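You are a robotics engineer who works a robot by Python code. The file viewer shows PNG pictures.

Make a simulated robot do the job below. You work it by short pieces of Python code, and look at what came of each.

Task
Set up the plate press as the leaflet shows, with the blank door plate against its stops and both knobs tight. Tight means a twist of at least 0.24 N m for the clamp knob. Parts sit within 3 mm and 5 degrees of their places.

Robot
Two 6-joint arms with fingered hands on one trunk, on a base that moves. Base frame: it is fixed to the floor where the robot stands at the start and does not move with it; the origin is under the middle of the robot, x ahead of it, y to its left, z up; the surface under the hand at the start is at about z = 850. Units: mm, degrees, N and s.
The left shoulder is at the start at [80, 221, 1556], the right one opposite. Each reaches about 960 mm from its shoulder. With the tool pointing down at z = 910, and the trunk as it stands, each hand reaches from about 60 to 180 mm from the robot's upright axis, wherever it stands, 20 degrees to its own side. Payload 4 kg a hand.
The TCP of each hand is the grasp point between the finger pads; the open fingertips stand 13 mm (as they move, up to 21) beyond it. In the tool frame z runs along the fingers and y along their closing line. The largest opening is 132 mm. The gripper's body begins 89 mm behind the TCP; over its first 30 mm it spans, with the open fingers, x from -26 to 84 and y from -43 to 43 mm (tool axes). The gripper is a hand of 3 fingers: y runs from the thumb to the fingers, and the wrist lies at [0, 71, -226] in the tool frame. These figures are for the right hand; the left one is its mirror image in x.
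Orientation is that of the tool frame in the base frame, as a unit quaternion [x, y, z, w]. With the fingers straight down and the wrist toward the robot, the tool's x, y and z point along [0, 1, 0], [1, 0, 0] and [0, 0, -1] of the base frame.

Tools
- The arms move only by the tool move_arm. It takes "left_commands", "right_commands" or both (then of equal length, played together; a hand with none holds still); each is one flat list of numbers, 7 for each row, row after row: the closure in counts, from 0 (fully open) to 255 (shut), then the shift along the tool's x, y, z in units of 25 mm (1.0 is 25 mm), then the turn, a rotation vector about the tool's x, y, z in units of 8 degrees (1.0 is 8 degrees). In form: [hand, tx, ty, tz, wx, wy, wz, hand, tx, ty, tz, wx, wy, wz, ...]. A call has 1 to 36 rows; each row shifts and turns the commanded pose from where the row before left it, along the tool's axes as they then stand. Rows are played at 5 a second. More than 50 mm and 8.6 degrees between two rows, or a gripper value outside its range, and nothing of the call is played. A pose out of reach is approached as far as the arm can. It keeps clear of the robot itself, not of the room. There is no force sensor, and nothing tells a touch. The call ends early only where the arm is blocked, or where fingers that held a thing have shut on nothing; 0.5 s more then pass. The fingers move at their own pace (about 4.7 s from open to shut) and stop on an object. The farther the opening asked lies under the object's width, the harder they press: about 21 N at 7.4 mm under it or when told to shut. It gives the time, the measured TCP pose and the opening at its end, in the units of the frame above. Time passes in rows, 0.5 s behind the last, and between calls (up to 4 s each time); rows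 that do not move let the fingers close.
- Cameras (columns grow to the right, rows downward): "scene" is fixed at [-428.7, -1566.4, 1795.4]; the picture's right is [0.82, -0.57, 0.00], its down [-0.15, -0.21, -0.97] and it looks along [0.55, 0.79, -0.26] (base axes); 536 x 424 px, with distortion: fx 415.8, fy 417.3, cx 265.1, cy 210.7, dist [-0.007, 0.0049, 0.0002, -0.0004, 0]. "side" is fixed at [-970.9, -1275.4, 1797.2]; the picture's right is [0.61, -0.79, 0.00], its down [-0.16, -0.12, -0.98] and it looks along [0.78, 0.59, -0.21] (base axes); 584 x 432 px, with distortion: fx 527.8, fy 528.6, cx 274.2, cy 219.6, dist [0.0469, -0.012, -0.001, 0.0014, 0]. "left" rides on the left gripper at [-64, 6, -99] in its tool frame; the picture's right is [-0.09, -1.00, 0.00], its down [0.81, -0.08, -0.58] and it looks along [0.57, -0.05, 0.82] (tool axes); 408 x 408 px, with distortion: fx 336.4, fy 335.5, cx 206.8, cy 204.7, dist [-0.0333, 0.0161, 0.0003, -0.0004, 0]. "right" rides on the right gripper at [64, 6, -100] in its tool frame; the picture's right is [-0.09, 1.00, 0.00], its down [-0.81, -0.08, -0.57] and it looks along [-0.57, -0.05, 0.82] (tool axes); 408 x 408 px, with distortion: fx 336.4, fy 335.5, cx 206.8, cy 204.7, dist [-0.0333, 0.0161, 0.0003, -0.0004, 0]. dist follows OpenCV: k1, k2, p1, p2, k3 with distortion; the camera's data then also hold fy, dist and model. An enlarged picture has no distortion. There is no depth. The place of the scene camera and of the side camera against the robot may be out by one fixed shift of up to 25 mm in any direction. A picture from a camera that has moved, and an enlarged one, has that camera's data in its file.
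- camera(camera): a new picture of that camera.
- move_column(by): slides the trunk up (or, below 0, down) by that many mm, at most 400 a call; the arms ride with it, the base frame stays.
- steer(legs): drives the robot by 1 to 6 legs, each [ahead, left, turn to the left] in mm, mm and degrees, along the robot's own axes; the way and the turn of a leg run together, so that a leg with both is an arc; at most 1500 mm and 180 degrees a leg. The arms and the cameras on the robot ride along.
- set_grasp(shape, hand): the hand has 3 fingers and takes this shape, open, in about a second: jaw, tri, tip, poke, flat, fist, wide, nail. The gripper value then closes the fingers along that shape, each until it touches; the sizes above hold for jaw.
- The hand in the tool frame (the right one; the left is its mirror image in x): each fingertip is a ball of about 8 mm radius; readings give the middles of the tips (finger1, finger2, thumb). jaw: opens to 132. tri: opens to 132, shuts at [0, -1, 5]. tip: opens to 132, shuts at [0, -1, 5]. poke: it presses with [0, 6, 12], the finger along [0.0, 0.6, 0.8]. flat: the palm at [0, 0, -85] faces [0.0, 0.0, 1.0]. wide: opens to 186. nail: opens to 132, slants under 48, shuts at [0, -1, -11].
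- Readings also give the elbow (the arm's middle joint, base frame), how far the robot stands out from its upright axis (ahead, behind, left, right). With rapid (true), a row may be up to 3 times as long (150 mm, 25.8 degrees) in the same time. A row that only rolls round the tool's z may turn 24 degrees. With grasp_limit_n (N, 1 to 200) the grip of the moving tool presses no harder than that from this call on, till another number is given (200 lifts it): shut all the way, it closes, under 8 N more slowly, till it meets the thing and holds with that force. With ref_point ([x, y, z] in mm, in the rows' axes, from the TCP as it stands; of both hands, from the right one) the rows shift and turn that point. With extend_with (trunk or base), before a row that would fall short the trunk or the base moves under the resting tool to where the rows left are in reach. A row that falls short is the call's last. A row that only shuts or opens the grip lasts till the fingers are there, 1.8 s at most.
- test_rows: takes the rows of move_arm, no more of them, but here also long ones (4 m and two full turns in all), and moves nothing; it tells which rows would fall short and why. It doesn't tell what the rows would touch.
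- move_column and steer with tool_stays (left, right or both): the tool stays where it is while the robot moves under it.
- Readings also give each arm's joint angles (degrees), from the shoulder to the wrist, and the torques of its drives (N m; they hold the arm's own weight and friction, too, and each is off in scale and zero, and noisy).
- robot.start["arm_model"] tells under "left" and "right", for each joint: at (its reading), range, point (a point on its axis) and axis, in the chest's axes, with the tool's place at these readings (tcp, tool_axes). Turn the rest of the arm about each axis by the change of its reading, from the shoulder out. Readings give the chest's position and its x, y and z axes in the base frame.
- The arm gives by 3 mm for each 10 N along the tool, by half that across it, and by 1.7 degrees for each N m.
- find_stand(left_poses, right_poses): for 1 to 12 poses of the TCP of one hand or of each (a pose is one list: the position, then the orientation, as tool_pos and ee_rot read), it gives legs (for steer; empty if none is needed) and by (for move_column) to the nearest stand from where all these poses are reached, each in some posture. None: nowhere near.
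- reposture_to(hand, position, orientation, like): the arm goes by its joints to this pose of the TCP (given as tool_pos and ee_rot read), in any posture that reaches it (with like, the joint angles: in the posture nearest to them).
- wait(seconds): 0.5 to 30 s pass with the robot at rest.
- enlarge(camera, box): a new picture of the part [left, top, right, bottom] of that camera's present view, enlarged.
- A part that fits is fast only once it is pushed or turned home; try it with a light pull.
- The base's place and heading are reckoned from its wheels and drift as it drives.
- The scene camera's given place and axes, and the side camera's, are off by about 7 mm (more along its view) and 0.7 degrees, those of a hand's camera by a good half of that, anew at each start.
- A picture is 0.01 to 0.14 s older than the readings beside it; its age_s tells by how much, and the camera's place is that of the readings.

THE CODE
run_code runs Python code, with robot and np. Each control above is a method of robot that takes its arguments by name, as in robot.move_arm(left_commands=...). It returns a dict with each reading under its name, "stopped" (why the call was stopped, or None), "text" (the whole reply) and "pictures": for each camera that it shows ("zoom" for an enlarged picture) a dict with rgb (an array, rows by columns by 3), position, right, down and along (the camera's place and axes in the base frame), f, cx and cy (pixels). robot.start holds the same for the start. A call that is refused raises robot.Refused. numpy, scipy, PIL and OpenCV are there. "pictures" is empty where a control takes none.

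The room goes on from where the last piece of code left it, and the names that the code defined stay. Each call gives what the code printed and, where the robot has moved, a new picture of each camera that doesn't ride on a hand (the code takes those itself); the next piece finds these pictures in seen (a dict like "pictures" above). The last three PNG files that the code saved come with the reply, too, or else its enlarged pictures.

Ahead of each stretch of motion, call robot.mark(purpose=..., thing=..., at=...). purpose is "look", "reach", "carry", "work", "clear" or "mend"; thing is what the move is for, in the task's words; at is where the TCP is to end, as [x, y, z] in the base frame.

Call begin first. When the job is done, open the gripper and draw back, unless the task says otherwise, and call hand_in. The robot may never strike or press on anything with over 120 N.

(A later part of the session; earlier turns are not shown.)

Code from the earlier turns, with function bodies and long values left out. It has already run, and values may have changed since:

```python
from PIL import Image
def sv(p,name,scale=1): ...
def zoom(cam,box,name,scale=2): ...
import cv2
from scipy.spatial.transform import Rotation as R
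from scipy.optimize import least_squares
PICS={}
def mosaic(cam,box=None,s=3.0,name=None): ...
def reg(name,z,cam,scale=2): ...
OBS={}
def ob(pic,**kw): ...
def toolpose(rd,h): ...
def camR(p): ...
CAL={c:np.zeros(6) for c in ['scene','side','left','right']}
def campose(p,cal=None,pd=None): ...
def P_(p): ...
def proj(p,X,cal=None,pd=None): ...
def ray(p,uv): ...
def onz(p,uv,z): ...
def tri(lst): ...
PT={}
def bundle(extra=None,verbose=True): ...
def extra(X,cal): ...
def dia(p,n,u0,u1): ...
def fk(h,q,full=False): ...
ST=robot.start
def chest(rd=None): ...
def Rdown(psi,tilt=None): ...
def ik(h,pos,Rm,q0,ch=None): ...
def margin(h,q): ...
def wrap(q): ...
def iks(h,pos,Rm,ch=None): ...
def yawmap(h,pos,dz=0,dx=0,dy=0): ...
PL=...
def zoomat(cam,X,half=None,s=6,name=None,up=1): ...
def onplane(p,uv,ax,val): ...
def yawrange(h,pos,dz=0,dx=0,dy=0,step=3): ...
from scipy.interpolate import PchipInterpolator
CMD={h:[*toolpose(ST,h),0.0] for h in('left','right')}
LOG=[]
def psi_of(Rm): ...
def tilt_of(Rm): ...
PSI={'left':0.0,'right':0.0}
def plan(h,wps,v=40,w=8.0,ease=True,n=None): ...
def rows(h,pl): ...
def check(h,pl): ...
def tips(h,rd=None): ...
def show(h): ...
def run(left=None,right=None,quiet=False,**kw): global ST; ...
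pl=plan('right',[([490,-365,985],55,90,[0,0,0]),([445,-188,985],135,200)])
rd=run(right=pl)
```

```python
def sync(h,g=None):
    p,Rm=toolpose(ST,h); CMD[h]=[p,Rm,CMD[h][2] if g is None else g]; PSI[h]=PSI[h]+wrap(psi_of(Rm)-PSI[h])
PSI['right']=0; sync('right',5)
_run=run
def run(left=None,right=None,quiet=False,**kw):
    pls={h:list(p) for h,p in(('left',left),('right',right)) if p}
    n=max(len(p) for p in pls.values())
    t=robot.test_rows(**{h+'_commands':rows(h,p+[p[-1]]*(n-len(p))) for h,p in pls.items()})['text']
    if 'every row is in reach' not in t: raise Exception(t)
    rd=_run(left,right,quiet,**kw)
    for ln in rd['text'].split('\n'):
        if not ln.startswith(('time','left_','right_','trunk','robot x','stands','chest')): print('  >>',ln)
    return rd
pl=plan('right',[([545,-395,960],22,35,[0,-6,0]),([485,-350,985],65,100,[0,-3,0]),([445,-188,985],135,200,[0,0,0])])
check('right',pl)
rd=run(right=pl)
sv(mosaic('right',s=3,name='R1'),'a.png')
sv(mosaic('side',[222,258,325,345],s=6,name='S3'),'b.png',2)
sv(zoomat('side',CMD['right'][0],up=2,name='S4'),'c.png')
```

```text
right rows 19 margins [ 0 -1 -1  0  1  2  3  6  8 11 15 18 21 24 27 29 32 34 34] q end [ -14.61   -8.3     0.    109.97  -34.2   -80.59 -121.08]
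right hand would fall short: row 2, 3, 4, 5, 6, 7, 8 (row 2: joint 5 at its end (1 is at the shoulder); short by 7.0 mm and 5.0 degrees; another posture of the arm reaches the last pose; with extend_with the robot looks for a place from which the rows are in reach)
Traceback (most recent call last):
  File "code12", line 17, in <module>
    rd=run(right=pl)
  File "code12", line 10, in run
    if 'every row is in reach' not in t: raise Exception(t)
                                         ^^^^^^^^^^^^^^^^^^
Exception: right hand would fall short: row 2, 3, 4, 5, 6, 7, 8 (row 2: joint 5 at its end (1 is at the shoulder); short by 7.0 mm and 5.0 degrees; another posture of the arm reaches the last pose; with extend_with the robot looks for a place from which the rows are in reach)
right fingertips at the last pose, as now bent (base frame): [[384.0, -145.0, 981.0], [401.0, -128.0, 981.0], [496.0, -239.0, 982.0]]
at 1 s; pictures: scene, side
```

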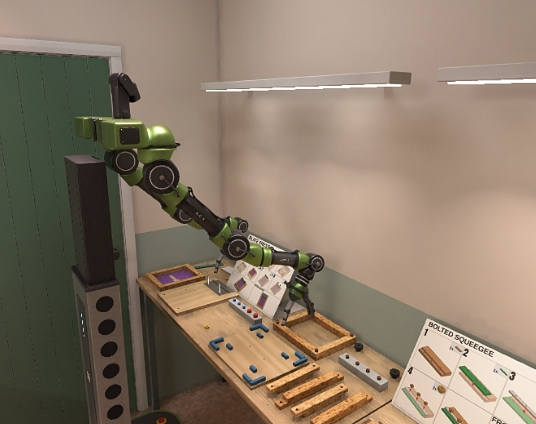

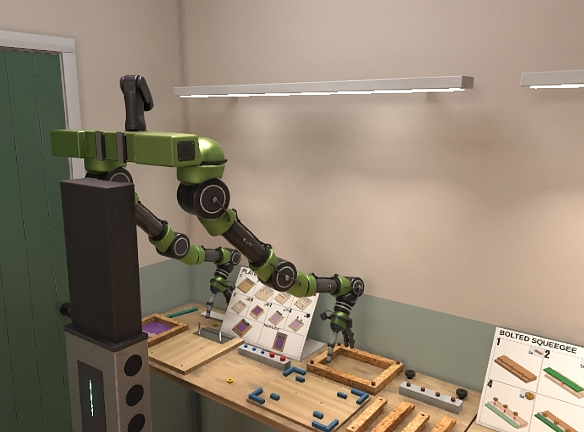

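```python
for wps in ([([565,-398,945],22,35,[0,-8,0]),([500,-355,970],70,100,[0,-4,0]),([445,-188,985],135,200,[0,0,0])],
            [([568,-399,943],30,35,[0,0,0]),([520,-355,960],75,100,[0,0,0]),([445,-188,985],135,200,[0,0,0])],
            [([560,-398,948],15,25,[0,-10,0]),([495,-355,975],70,100,[0,-7,0]),([445,-188,985],135,200,[0,0,0])]):
    check('right',plan('right',wps))
```

```text
right rows 19 margins [ 1  1  3  5  7  8  9 11 13 15 18 21 24 26 29 31 33 34 34] q end [ -14.61   -8.3     0.    109.97  -34.2   -80.59 -121.08]
every row is in reach
right rows 19 margins [ 1  2  3  5  7  8 10 11 14 16 19 22 24 27 29 31 33 34 34] q end [ -14.61   -8.3     0.    109.97  -34.2   -80.59 -121.08]
every row is in reach
right rows 20 margins [ 1  1  2  3  4  6  8 10 12 15 18 21 24 26 28 30 32 33 34 34] q end [ -14.61   -8.3     0.    109.97  -34.2   -80.59 -121.08]
every row is in reach
at 1 s; pictures: scene, side
```

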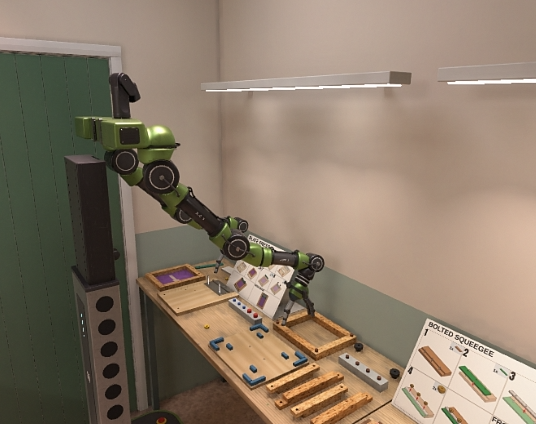

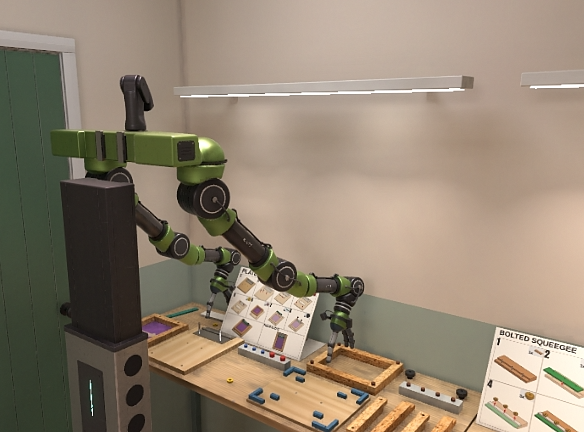

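```python
robot.mark(purpose='reach',thing='first blue stop pin',at=[490,-23,985])
rd=run(right=plan('right',[([568,-399,943],30,35,[0,0,0]),([520,-355,960],75,100,[0,0,0]),([445,-188,985],135,200,[0,0,0])]))
sv(mosaic('right',s=3,name='R1'),'a.png')
sv(mosaic('side',[222,258,325,345],s=6,name='S3'),'b.png',2)
sv(zoomat('side',CMD['right'][0],up=2,name='S4'),'c.png')
```

```text
right t 5.2 pos [ 444.5 -188.1  986.6] err [-0.5 -0.1  1.6] psi 135.18 tilt [-0.17 -0.19] w 28.5 tips [[11.7, 20.0, 4.0], [-12.7, 19.5, 3.7], [0.4, -19.4, 1.8]] 
   q [-15.1, -9.0, 0.0, 110.9, -34.6, -80.7, -120.8] tau [0.36, 6.69, -0.52, 7.6, -0.5, 0.09, -0.13] chest [4.0, -0.3, 1555.0]
  >> right joints allow a turn about the tool's z of: [50.0, -40.0]
at 5 s; pictures: scene, side, a.png, b.png, c.png
```

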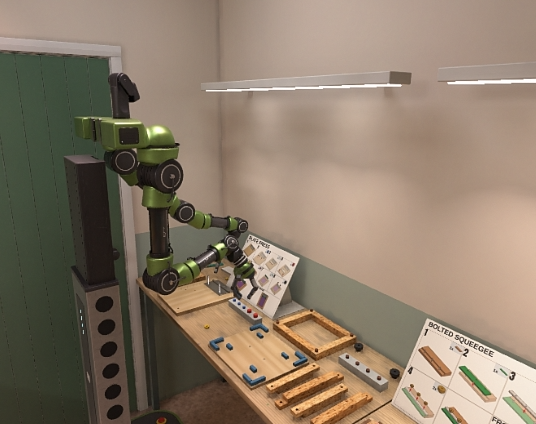

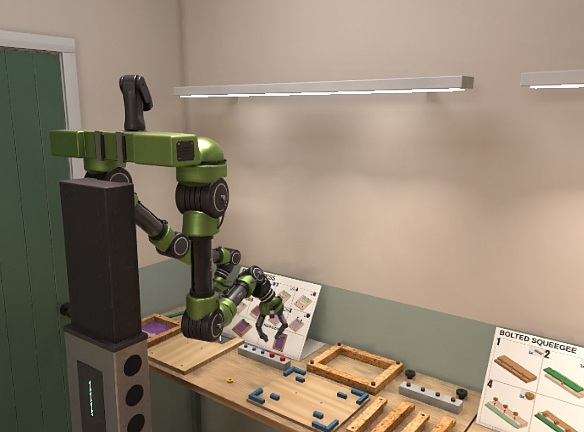

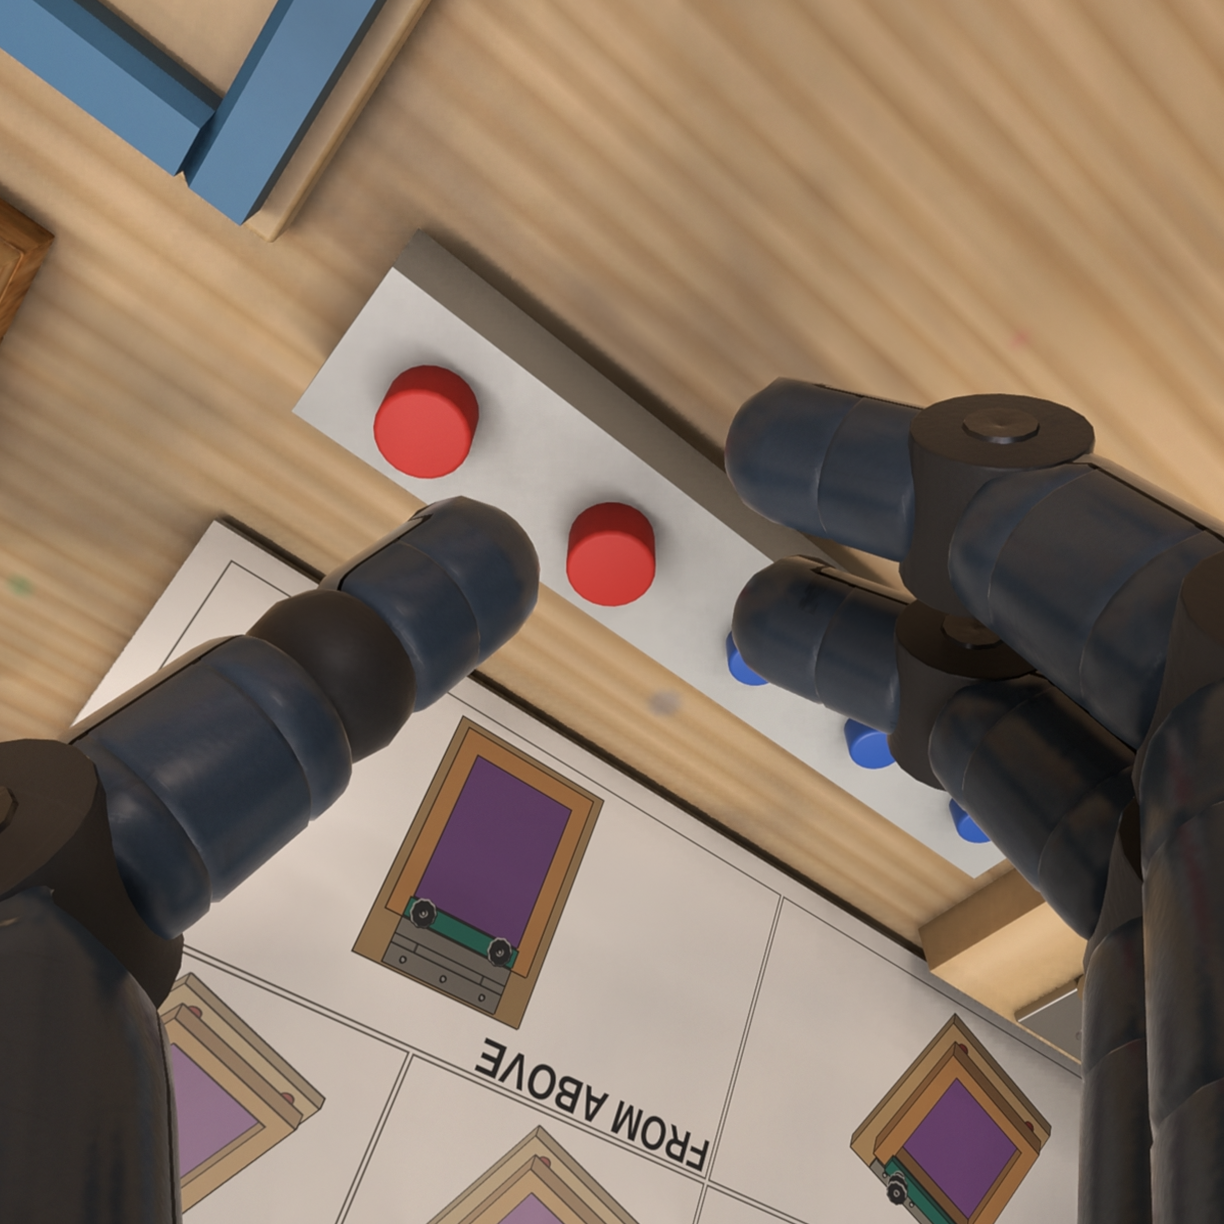

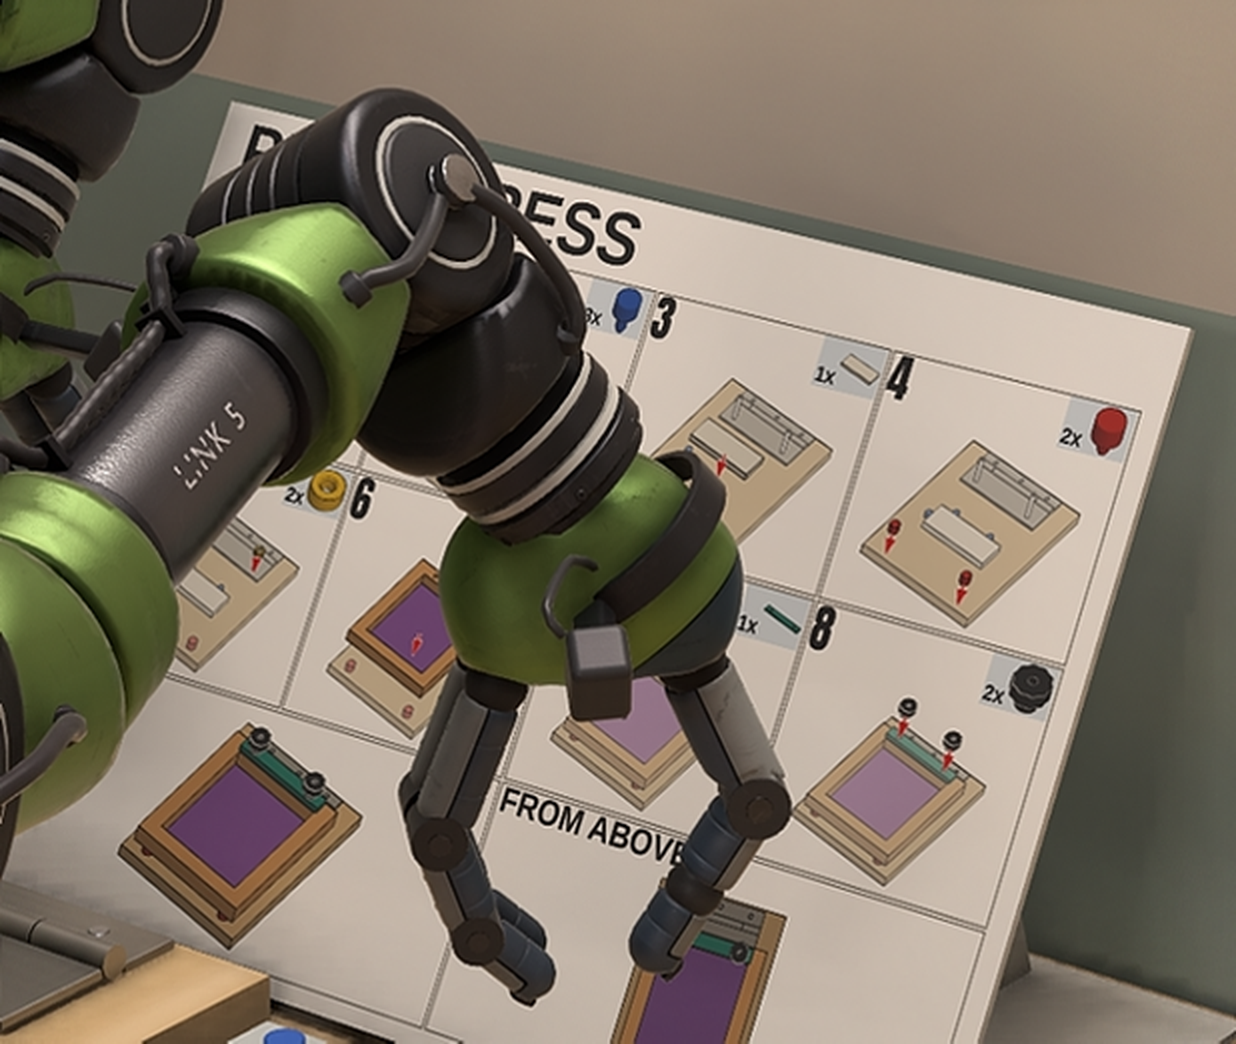

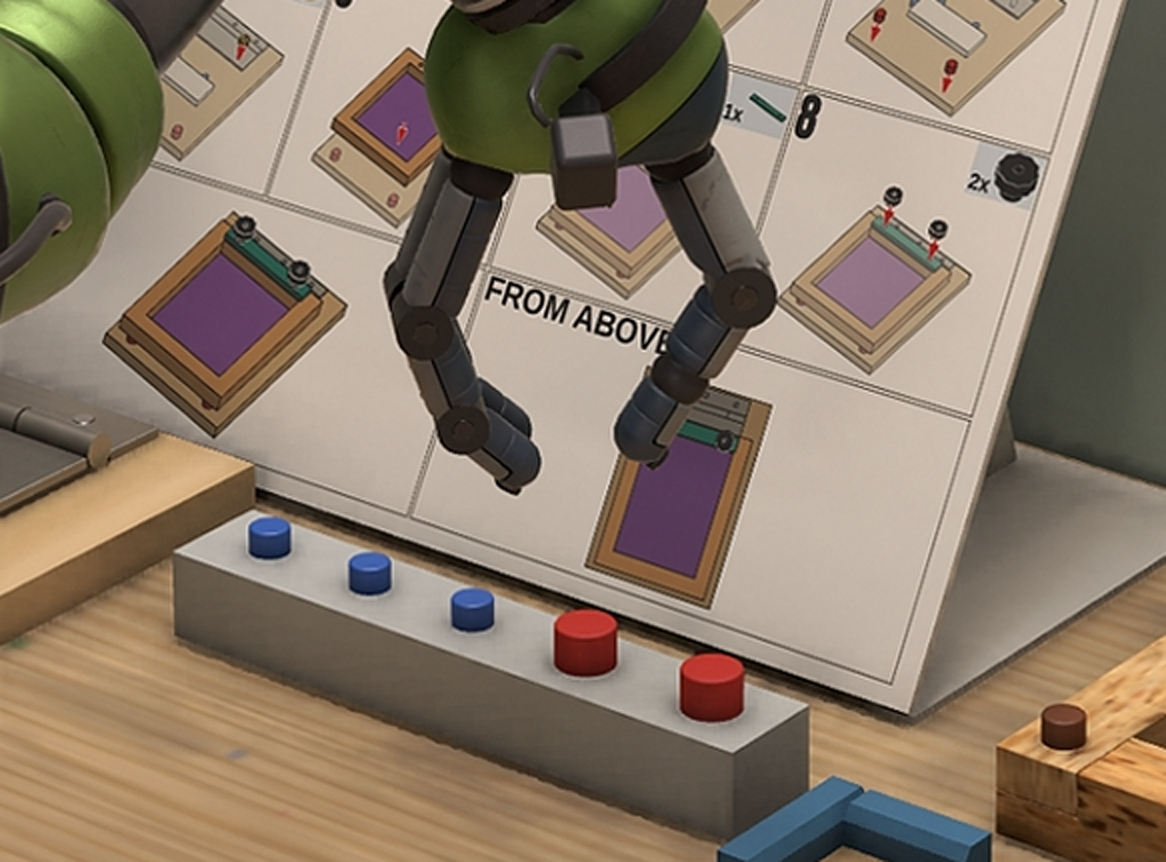

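```python
from scipy.ndimage import map_coordinates,gaussian_filter,gaussian_filter1d
from scipy.spatial import ConvexHull
def circ(c,r,n=72,axis=None):
    a=np.linspace(0,2*np.pi,n,endpoint=False)
    if axis is None: e1,e2=np.eye(3)[:2]
    else:
        axis=np.array(axis,float); axis/=np.linalg.norm(axis); e1=np.cross([0.3,1,0.01],axis); e1/=np.linalg.norm(e1); e2=np.cross(axis,e1)
    return np.array(c)+r*(np.outer(np.cos(a),e1)+np.outer(np.sin(a),e2))
def hull(p,X,n=120):
    U=proj(p,X); U=U[ConvexHull(U).vertices]; U=np.r_[U,U[:1]]
    s=np.r_[0,np.cumsum(np.linalg.norm(np.diff(U,axis=0),axis=1))]; t=np.linspace(0,s[-1],n,endpoint=False)
    V=np.c_[np.interp(t,s,U[:,0]),np.interp(t,s,U[:,1])]; T=np.roll(V,-1,0)-np.roll(V,1,0); N=np.c_[T[:,1],-T[:,0]]; return V,N/np.linalg.norm(N,axis=1)[:,None]
def cylpts(top,r,h,ch=0.7):
    top=np.array(top,float)
    if h==0: return circ(top,r)
    return np.r_[circ(top,r-ch),circ(top-[0,0,ch],r),circ(top-[0,0,h],r)]
def feat(p,kind):
    a=P_(p)['rgb'].astype(float)+4; r,g,b=a[...,0],a[...,1],a[...,2]
    return {'blue':lambda:(b-r),'red':lambda:(r-1.5*g),'yellow':lambda:(g-1.6*b),'dark':lambda:-(r+g+b)/3,'light':lambda:(r+g+b)/3}[kind]()
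def edgefit(p,ptsfun,X,kind,rng=10,thr=None,grow=True,sel=None):
    """shift X (in the picture plane) so that the hull of ptsfun(X) meets the edges; gives pixel of X, radius error px, inliers"""
    p=P_(p); F=gaussian_filter(feat(p,kind),0.8); X=np.array(X,float); o,Rm=campose(p)
    for rg in (rng,max(4,rng*0.6),4,3.5):
        V,N=hull(p,ptsfun(X)); t=np.arange(-rg,rg+.01,0.25)
        S=V[:,None]+t[None,:,None]*N[:,None]; I=map_coordinates(F,[S[...,1],S[...,0]],order=1,mode='nearest')
        G=-gaussian_filter1d(I,2,axis=1,order=1,mode='nearest')*4; k=G.argmax(1); d=t[k]; gm=G.max(1)
        ok=(gm>(thr if thr else 0.3*np.percentile(gm,75)))&(k>0)&(k<len(t)-1)
        if sel is not None: ok&=sel(V,N)
        A=np.c_[N[ok],np.ones(ok.sum())]
        s=least_squares(lambda x:np.r_[A@x-d[ok],x[2]*(0.3 if grow else 100)],np.zeros(3),loss='cauchy',f_scale=max(0.7,rg/6))
        X=X+Rm[:,:2]@s.x[:2]*((X-o)@Rm[:,2])/p['f']
    return proj(p,X),s.x[2],int((np.abs(s.fun)<1).sum()),X
def overlay(p,items,name,box=None,up=1):
    p=P_(p); im=p['rgb'].copy(); x0=y0=0
    if box is not None: x0,y0=max(0,int(box[0])),max(0,int(box[1])); im=im[y0:int(box[3]),x0:int(box[2])].copy()
    if up!=1: im=cv2.resize(im,None,fx=up,fy=up,interpolation=cv2.INTER_CUBIC)
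    cols=[(0,255,0),(255,255,0),(255,0,255),(0,255,255),(255,128,0)]
    for i,X in enumerate(items):
        X=np.atleast_2d(X); U=X if X.shape[1]==2 else proj(p,X); U=(U-[x0,y0]+.5)*up-.5
        for u in U:
            if np.abs(u).max()<1e4: cv2.circle(im,(int(round(u[0])),int(round(u[1]))),3 if len(U)==1 else 0 if up==1 else 1,cols[i%5],-1)
    if name: Image.fromarray(im).save(name)
    return im
it=[]
for n,r,h,kind,u in [('R2',10,14,'red',(424,427)),('R1',10,14,'red',(611,563))]:
    uv,dr,ni,X=edgefit('R1',lambda X:cylpts(X,r,h),onz('R1',u,PT[n][2]),kind); print(n,proj('R1',PT[n]),uv,dr,ni); OBS[('R1',n)]=uv; it.append(cylpts(X,r,h))
for pn in('z8','z2'):
    for n,r,h,kind in [('R2',10,14,'red'),('R1',10,14,'red'),('B1',7,9,'blue'),('B2',7,9,'blue'),('B3',7,9,'blue')]:
        uv,dr,ni,X=edgefit(pn,lambda X:cylpts(X,r,h),PT[n],kind,rng=5); print(pn,n,OBS[(pn,n)],uv,round(dr,2),ni); OBS[(pn,n)]=uv
for pn in('z7','z9'):
    for n,r in [('hB1',3.5),('hB2',3.5),('hB3',3.5),('hR1',4.5),('hR2',4.5)]:
        uv,dr,ni,X=edgefit(pn,lambda X:circ(X,r),PT[n],'dark',rng=4); print(pn,n,OBS[(pn,n)],uv,round(dr,2),ni); OBS[(pn,n)]=uv
ob('R1',hd3=(393,267),hd4=(292,411),hd2=(974,878),bFR=(929,971),hd3b=(417,228),lfR=(215,520))
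s=bundle(extra)
tp=tips('right'); o,_=campose(PICS['R1'])
overlay('R1',it+[circ(t,7.5 if i<2 else 8.2,axis=t-o) for i,t in enumerate(tp)],'a.png',box=[330,330,930,730],up=2)
for k in ['B1','B2','B3','R1','R2','hd1','hd3','hB1','hB2','hB3']: print(k,PT[k])
```

```text
R2 [434.77 437.73] [421.29 436.66] -0.7465653562416154 121
R1 [620.1  568.75] [610.29 571.23] -0.5571655481502943 121
z8 R2 [814. 447.] [813.5 445.6] -0.5 95
z8 R1 [687. 403.] [686.43 400.9 ] -0.55 95
z8 B1 [369. 305.] [368.98 303.65] -0.65 121
z8 B2 [470. 341.] [469.69 339.1 ] -0.74 121
z8 B3 [573. 377.] [572.95 375.56] -0.62 121
z2 R2 [488. 729.] [487.8  725.81] -0.45 121
z2 R1 [423. 682.] [422.98 677.96] -0.52 121
z2 B1 [264. 573.] [264.59 570.25] -0.78 121
z2 B2 [314. 610.] [314.39 607.4 ] -0.75 121
z2 B3 [366. 648.] [365.95 645.57] -0.69 121
z7 hB1 [360. 466.] [359.86 465.67] -0.5 121
z7 hB2 [512. 460.] [511.58 459.36] -0.41 121
z7 hB3 [679. 524.] [679.07 523.5 ] -0.53 121
z7 hR1 [ 83. 578.] [ 83.01 577.7 ] -0.52 121
z7 hR2 [442. 730.] [442.   729.63] -0.58 121
z9 hB1 [406. 417.] [405.78 416.49] -0.38 121
z9 hB2 [518. 429.] [517.91 428.31] -0.54 121
z9 hB3 [603. 499.] [603.52 499.27] -0.33 121
z9 hR1 [149. 475.] [148.89 475.45] -0.43 121
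z9 hR2 [315. 639.] [315.59 638.82] -0.5 121
cost 31.812809053716794 shift [ -3.77 -12.8    3.53]
scene [  0.31  -2.02 -15.72   0.28   0.26  -0.48]
side [ 12.77   0.2  -10.48  -0.02  -0.25   0.04]
left [-2.26  0.67 -2.1  -0.2   0.4   0.  ]
right [ 0.22 -0.29  2.69  0.08  0.    0.02]
L0 [-0.03  0.01 -0.03 -0.02  0.04  0.  ]
R0 [-0.02  0.1  -0.13 -0.12  0.02  0.03]
R1 [ 0.02 -0.11  0.17  0.13 -0.02 -0.03]
  res z7 sc1 [-2.4  -0.94]
B1 [491.47 -21.86 891.4 ]
B2 [491.32 -64.71 891.34]
B3 [ 491.2  -107.53  891.29]
R1 [ 490.26 -154.36  896.75]
R2 [ 490.17 -203.92  896.56]
hd1 [472.35   3.17 881.47]
hd3 [ 470.71 -226.45  882.1 ]
hB1 [362.49 244.54 870.2 ]
hB2 [396.76 207.55 870.21]
hB3 [396.44 127.8  870.21]
at 5 s; pictures: a.png
```

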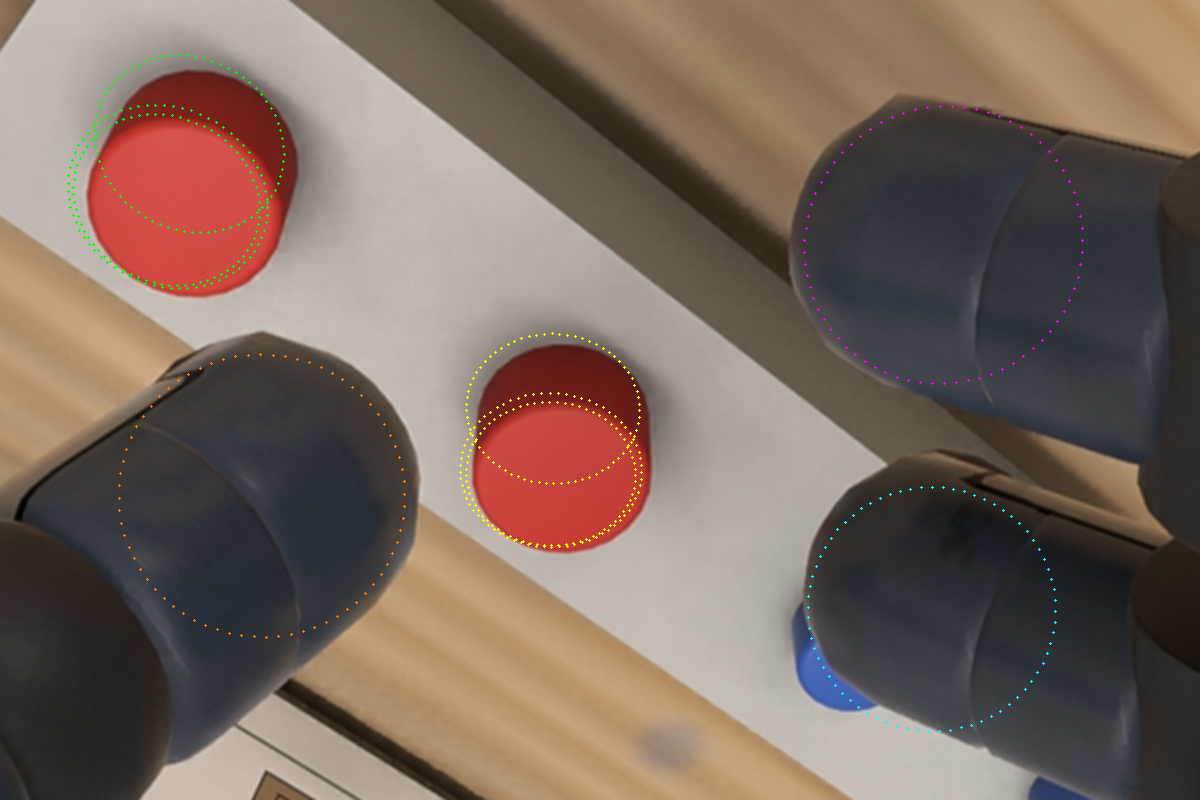

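```python
EPOCH=0; EP={0:np.zeros(3)}
for n,p in PICS.items():
    if p['cam'] in('left','right'): p['ep']=0
def base_move(fn,**kw):
    global ST,EPOCH
    old={h:toolpose(ST,h) for h in CMD}; c0,C0=chest()
    rd=fn(**kw); ST=rd; LOG.append({k:v for k,v in rd.items() if k!='pictures'})
    for h in CMD: sync(h)
    print(rd['text']); return rd
robot.mark(purpose='reach',thing='first blue stop pin',at=[445,-18,986])
rd=base_move(robot.steer,legs=[[0,170,0]]); EPOCH=1; EP[1]=np.zeros(3)
_mosaic=mosaic
def mosaic(cam,box=None,s=3.0,name=None):
    p=_mosaic(cam,box,s,name); p['st']={k:v for k,v in ST.items() if k not in('pictures','arm_model')}
    if cam in('left','right'): p['ep']=EPOCH
    return p
sv(mosaic('right',s=3,name='R2'),'a.png')
sv(zoomat('side',CMD['right'][0]-[0,0,40],up=2,name='S5'),'b.png')
sv(mosaic('left',s=3,name='L1'),'c.png')
```

```text
time: 7.3
left_tool_pos: [601.9, 394.5, 941.5]
left_ee_rot: [0.707, 0.708, -0.002, 0.0]
left_gripper_width: 131.8
left_shape: jaw
left_fingertips: [[-12.4, 73.9, 4.7], [11.6, 73.8, 5.4], [0.7, -74.3, 4.4]]
left_joint angles: [0.0, 39.5, 0.0, 36.1, 0.0, -115.6, 0.0]
left_joint torques: [-2.97, 16.44, 0.99, 5.09, 0.07, -0.86, -0.33]
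left_elbow: [348.4, 394.2, 1291.9]
right_tool_pos: [443.3, -14.0, 985.3]
right_ee_rot: [-0.385, 0.923, -0.002, 0.002]
right_gripper_width: 28.9
right_shape: jaw
right_fingertips: [[11.8, 22.5, 5.9], [-11.6, 21.5, 4.8], [0.0, -22.9, 4.9]]
right_joint angles: [-15.1, -9.1, 0.0, 110.9, -34.5, -80.6, -120.7]
right_joint torques: [0.16, 7.12, -0.59, 7.32, -0.61, 0.05, -0.11]
right_elbow: [59.7, -53.5, 1179.1]
trunk travel left (down, up): [-808.0, 32.0]
robot x, y, heading: [2.6, 170.8, -0.1]
stands out: [727.0, 290.0, 295.0, 306.0]
chest position: [4.6, 173.7, 1555.4]
chest axes: [[1.0, 0.0018, -0.0025], [-0.0018, 1.0, -0.0015], [0.0025, 0.0015, 1.0]]
at 7 s; pictures: scene, side, a.png, b.png, c.png
```

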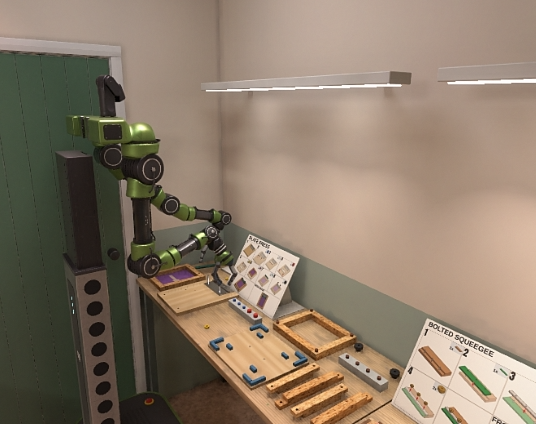

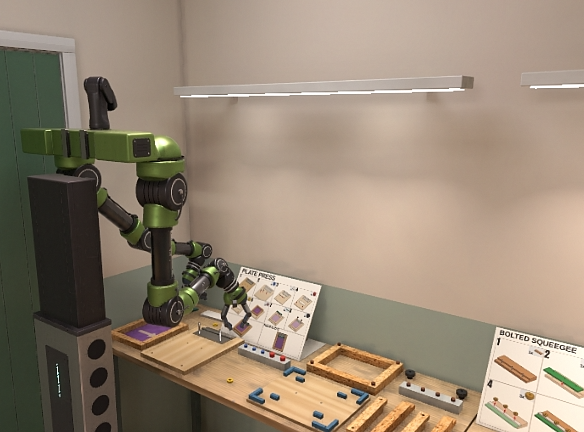

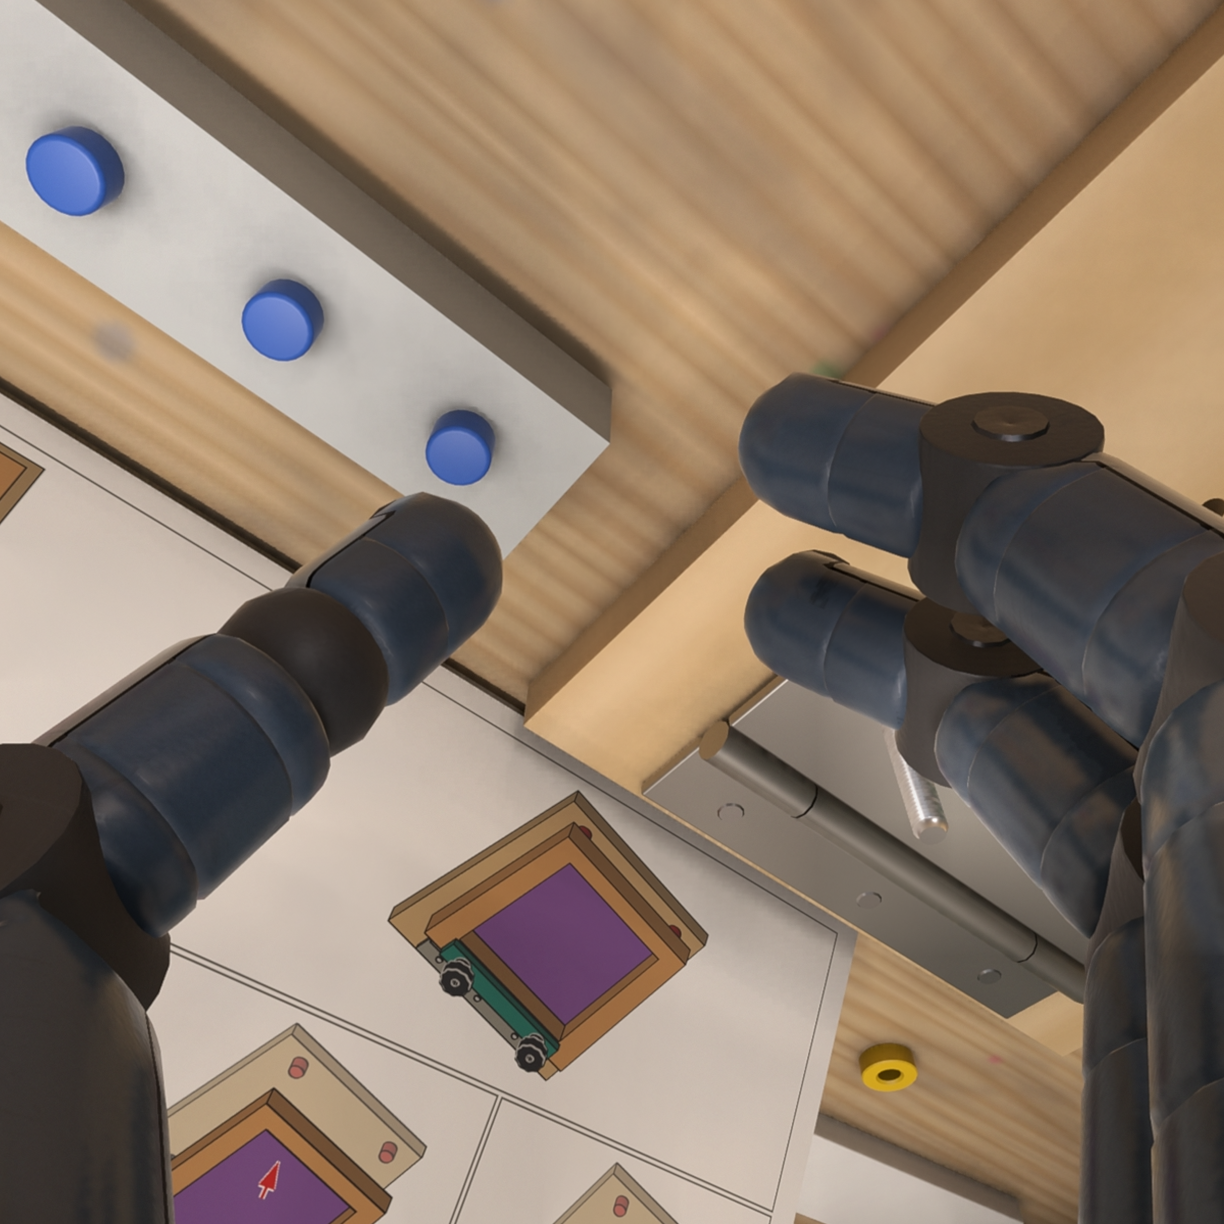

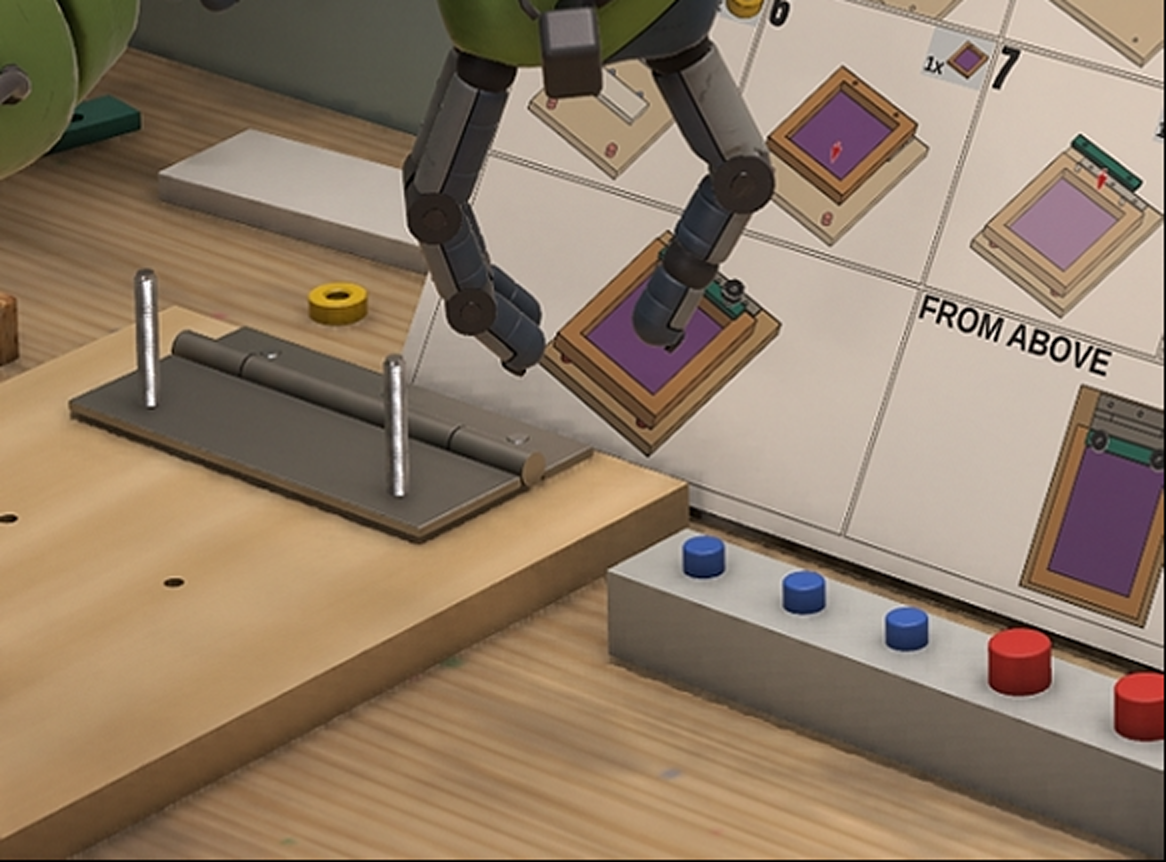

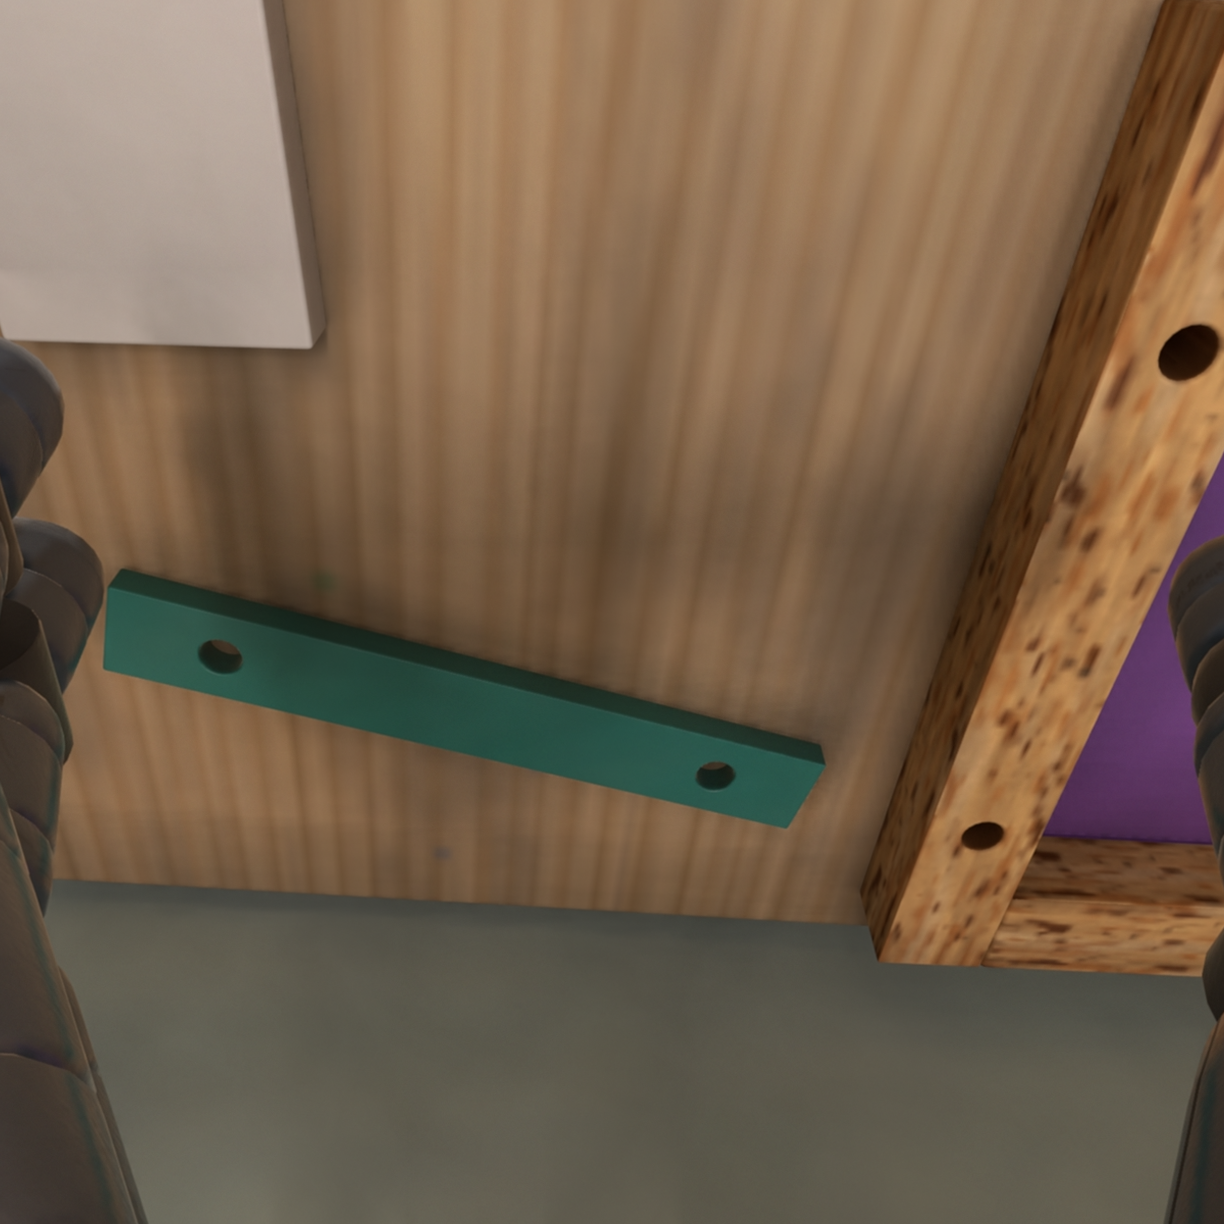

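```python
def campose(p,cal=None,pd=None,ep=None):
    c=(cal or CAL)[p['cam']].copy()
    if pd is not None: c=c+pd
    elif 'pd' in p: c=c+p['pd']
    if 'R0' not in p: p['R0']=camR(p)
    R0=p['R0']; o,Rm=p['position']+R0@c[:3], R0@cv2.Rodrigues(np.radians(c[3:]))[0]
    if 'ep' in p:
        e=(ep or EP)[p['ep']]
        if e.any():
            a=np.radians(e[2]); Z=np.array([[np.cos(a),-np.sin(a),0],[np.sin(a),np.cos(a),0],[0,0,1]]); o=Z@o+[e[0],e[1],0]; Rm=Z@Rm
    return o,Rm
def proj(p,X,cal=None,pd=None,ep=None):
    p=P_(p); o,Rm=campose(p,cal,pd,ep); q=(np.asarray(X,float)-o)@Rm
    return np.stack([p['f']*q[...,0]/q[...,2]+p['cx'],p['f']*q[...,1]/q[...,2]+p['cy']],-1)
TIPOBS=[]  # (pic, hand, tip index, uv, sigma px, hand picture of the same rest)
def truetool(hp,cal=None,pd=None,ep=None):
    """tool pose in the world as the hand picture's fit tells it"""
    p=P_(hp); h=p['cam']; t,Rt=toolpose(p['st'],h)
    q=dict(p); q.pop('ep',None); o0,R0=campose(q,cal,np.zeros(6)); o1,R1=campose(p,cal,pd,ep)
    D=R1@R0.T; return o1+D@(t-o0),D@Rt
SIG={}
def bundle(extra=None,verbose=True):
    from collections import Counter
    cnt=Counter(k for (_,k) in OBS); names=sorted(k for k in cnt if cnt[k]>=2)
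    X0=np.array([PT[n] if n in PT else tri([(p,uv) for (p,k),uv in OBS.items() if k==n]) for n in names])
    cams=list(CAL); pics=sorted({p for (p,_) in OBS}); hp=[p for p in pics if PICS[p]['cam'] in('left','right')]
    eps=[e for e in EP if e!=EPOCH]; n0=27+3*len(eps)
    idx={p:([names.index(k) for (pp,k) in OBS if pp==p and k in names],np.array([uv for (pp,k),uv in OBS.items() if pp==p and k in names]),np.array([SIG.get((pp,k),1.0) for (pp,k) in OBS if pp==p and k in names])) for p in pics}
    CR={c:camR(PICS[pn]) for c,pn in(('scene','z9'),('side','z7'))}
    def unpack(x):
        cal={c:x[6*i:6*i+6] for i,c in enumerate(cams)}; sh=x[24:27]
        ep={e:x[27+3*i:30+3*i] for i,e in enumerate(eps)}; ep[EPOCH]=np.zeros(3)
        pd={p:x[n0+6*i:n0+6+6*i] for i,p in enumerate(hp)}; X=x[n0+6*len(hp):].reshape(-1,3); return cal,sh,ep,pd,X
    def res(x):
        cal,sh,ep,pd,X=unpack(x); r=[]
        for p in pics:
            ii,uv,sg=idx[p]
            if len(ii): r.append(((proj(p,X[ii],cal,pd.get(p,np.zeros(6)),ep)-uv)/sg[:,None]).ravel())
        for (p,h,i,uv,sg,hpn) in TIPOBS:
            t,Rt=truetool(hpn,cal,pd[hpn],ep); Y=t+Rt@np.array(PICS[hpn]['st'][h+'_fingertips'][i])
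            r.append((proj(p,Y,cal,pd.get(p,np.zeros(6)),ep)-uv)/sg)
        for c in CR: r.append((CR[c]@cal[c][:3]-sh)/6); r.append(cal[c][3:]/0.6)
        r.append(sh/15)
        for c in('left','right'): r.append(cal[c][:3]/2.0); r.append(cal[c][3:]/0.3)
        for p in hp: r.append(pd[p][:3]/0.4); r.append(pd[p][3:]/0.1)
        for e in eps: r.append(ep[e]/[8,8,0.7])
        if extra: r.append(np.array(extra(dict(zip(names,X)),cal)))
        return np.concatenate(r)
    x0=np.concatenate([np.concatenate([CAL[c] for c in cams]),np.zeros(3)]+[EP[e] for e in eps]+[PICS[p].get('pd',np.zeros(6)) for p in hp]+[X0.ravel()])
    s=least_squares(res,x0,loss='soft_l1',f_scale=2,x_scale='jac',ftol=1e-5,max_nfev=60)
    cal,sh,ep,pd,X=unpack(s.x)
    for c in cams: CAL[c]=cal[c].copy()
    for p in hp: PICS[p]['pd']=pd[p].copy()
    for e in ep: EP[e]=ep[e].copy()
    PT.update(dict(zip(names,X)))
    if verbose:
        print('cost',s.cost,'n',len(s.fun)-len(s.x),'shift',sh,'EP',EP); [print(c,CAL[c]) for c in cams]; [print(p,pd[p]) for p in hp]
        for (p,k),uv in OBS.items():
            if k in names:
                e=proj(p,PT[k])-uv
                if np.linalg.norm(e)>2.5*SIG.get((p,k),1): print('  res',p,k,e)
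    return s
SHAPE={'B1':(7,9,'blue'),'B2':(7,9,'blue'),'B3':(7,9,'blue'),'R1':(10,14,'red'),'R2':(10,14,'red'),'w1':(11,8,'yellow'),'w2':(11,8,'yellow'),
 'hB1':(3.5,0,'dark'),'hB2':(3.5,0,'dark'),'hB3':(3.5,0,'dark'),'hR1':(4.5,0,'dark'),'hR2':(4.5,0,'dark'),'fH1':(4.8,0,'dark'),'fH2':(4.8,0,'dark')}
def auto(pn,names,rng=10,guess={}):
    for n in names:
        r,h,kind=SHAPE[n]; X=onz(pn,guess[n],PT[n][2]) if n in guess else PT[n]
        uv,dr,ni,X=edgefit(pn,lambda X:cylpts(X,r,h),X,kind,rng=rng); print(pn,n,'pred',proj(pn,PT[n]),'fit',uv,round(dr,2),ni)
        if ni>55: OBS[(pn,n)]=uv; SIG[(pn,n)]=0.4
for (p,k) in OBS:
    if p in('z8','z2','R1','z7','z9') and k in SHAPE and k[0] in 'BRh': SIG[(p,k)]=0.4
auto('R2',['B1','B2','B3','w1'],guess={'B1':(457,454),'B2':(278,324),'B3':(65,175),'w1':(889,1074)})
auto('L1',['fH1','fH2'],guess={'fH1':(982,835),'fH2':(1188,352)})
auto('L0',['fH1','fH2','w1'],5); auto('z7',['w1'],4); auto('z8',['w2'],4); auto('z3',['w2'],4)
ob('R2',hd1=(610,443),hd1b=(611,385),bFR=(524,725),sc3=(731,812),sc2=(869,899),sc1=(989,976),s2t=(932,826),bFL=(1066,1056))
ob('L1',pNL=(311,349),bH1=(715,775),bH2=(220,656),fFL=(880,961))
ob('z8',lfR=(1014,496)); del OBS[('z8','lfR')]
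TIPOBS+=[('R2','right',0,np.array([806,445.]),5,'R2'),('R2','right',1,np.array([806,617.]),5,'R2'),('R2','right',2,np.array([431,570.]),5,'R2'),('S5','right',2,np.array([657,324.]),3,'R2'),('S5','right',0,np.array([523,347.]),3,'R2')]
def extra(X,cal):
    top=np.array([X[k][2] for k in ['hB1','hB2','hB3','hR1','hR2','bNR','bFL','bFR']])
    tb=np.array([X[k][2] for k in ['bNRb','fFRb','g1b','hd1b']])
    bl=np.array([X[k][2] for k in ['B1','B2','B3']]+[X[k][2]-5 for k in ['R1','R2']])
    return list((top-top.mean())/0.15)+list((tb-tb.mean())/0.5)+list((bl-bl.mean())/0.1)+[(X['k1'][2]-X['k2'][2])/.2,(X['w1'][2]-X['w2'][2])/.1,(X['fH1'][2]-X['fH2'][2])/.1,(X['bH1'][2]-X['bH2'][2])/.1]
s=bundle(extra)
for k,v in PT.items(): print(k,v,end='; ')
t,Rt=truetool('R2'); tp=np.array(ST['right_fingertips'])@Rt.T+t
for pn,nm,bx,up in(('R2','a.png',[330,330,930,730],2),('S5','b.png',[440,250,760,400],4)):
    o,_=campose(PICS[pn]); overlay(pn,[circ(t,8 if i<2 else 8.8,axis=t-o) for i,t in enumerate(tp)],nm,box=bx,up=up)
```

```text
R2 B1 pred [446.   452.88] fit [457.33 457.46] -1.0 106
R2 B2 pred [262.92 322.24] fit [276.06 328.15] -1.13 108
R2 B3 pred [ 47.82 168.9 ] fit [ 63.72 176.74] -1.22 91
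R2 w1 pred [ 879.77 1071.9 ] fit [ 889.62 1076.93] -0.56 121
L1 fH1 pred [989.73 828.92] fit [982.2  835.76] 0.38 121
L1 fH2 pred [1198.22  340.04] fit [1188.11  352.73] 0.84 121
L0 fH1 pred [ 828.96 1188.14] fit [ 828.39 1188.22] -0.19 121
L0 fH2 pred [919.94 971.44] fit [920.06 971.21] 0.19 121
L0 w1 pred [516.27 545.35] fit [514.93 547.44] -0.45 110
z7 w1 pred [844.35 234.64] fit [843.69 232.99] -0.81 99
z8 w2 pred [180.81 720.05] fit [180.06 718.57] -0.46 120
z3 w2 pred [641.32 696.14] fit [641.01 695.09] -0.41 112
cost 42.323650389261836 n 158 shift [ -4.54 -13.65   1.15] EP {0: array([-0.07,  2.16, -0.03]), 1: array([0., 0., 0.])}
scene [ -0.61   0.99 -15.55   0.34   0.24  -0.51]
side [ 13.33   2.83 -10.66   0.02  -0.31   0.04]
left [-1.07  0.33 -1.08 -0.18  0.32 -0.08]
right [ 0.99 -1.4   2.94  0.11 -0.25 -0.02]
L0 [-0.17  0.01  0.02 -0.03 -0.01  0.01]
L1 [ 0.13  0.   -0.06  0.01  0.05 -0.02]
R0 [ 0.03  0.29 -0.18 -0.16  0.04  0.01]
R1 [ 0.2  -0.15  0.07  0.09  0.06 -0.06]
R2 [-0.04 -0.01  0.25  0.03 -0.11  0.04]
  res z7 sc1 [-2.41 -1.64]
B1 [490.61 -20.44 890.06]; B2 [490.46 -63.29 890.03]; B3 [ 490.33 -106.12  890.  ]; R1 [ 489.83 -152.43  895.05]; R2 [ 489.64 -202.23  895.  ]; bFL [558.33 294.15 868.78]; bFR [557.68  44.45 868.72]; bH1 [566.62 505.29 858.97]; bH2 [683.84 478.74 858.97]; bNR [226.11  44.49 868.75]; bNRb [226.16  45.52 851.07]; fFL [515.91 554.15 874.65]; fFR [518.26 334.19 874.71]; fFRb [518.55 335.52 851.25]; fH1 [503.3  504.5  874.46]; fH2 [504.72 384.15 874.48]; g1 [ 584.55 -621.75  879.88]; g1b [ 584.85 -621.63  850.53]; g2 [ 624.31 -621.94  880.08]; g3 [ 584.36 -821.05  879.8 ]; g4 [ 622.88 -821.67  879.99]; hB1 [361.63 246.34 868.75]; hB2 [395.92 209.33 868.79]; hB3 [395.61 129.47 868.78]; hR1 [250.39 254.25 868.71]; hR2 [249.59  84.47 868.75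]; hd1 [471.27   4.73 880.16]; hd1b [470.35   3.53 851.3 ]; hd2 [510.57   4.07 881.03]; hd3 [ 470.09 -224.88  880.54]; hd4 [ 509.85 -224.92  880.13]; k1 [ 709.55 -607.18  874.34]; k2 [ 691.39 -795.26  874.34]; lfNL [467.39 253.59 874.1 ]; lfNR [467.03  85.72 873.16]; o1 [ 469.   -613.47  879.86]; o2 [ 518.82 -685.84  865.09]; o3 [ 467.98 -752.88  880.14]; pNL [657.03 402.44 862.83]; s1b [483.21 229.69 873.47]; s1t [482.81 229.06 923.55]; s2b [482.17 108.67 874.54]; s2t [480.09 106.28 924.61]; sc1 [542.63 228.96 872.73]; sc2 [542.22 168.92 872.68]; sc3 [542.33 109.51 872.41]; w1 [619.31 270.08 859.18]; w2 [ 293.59 -115.92  859.19]; pFL [712.2  408.74 861.05];
at 7 s; pictures: a.png, b.png
```

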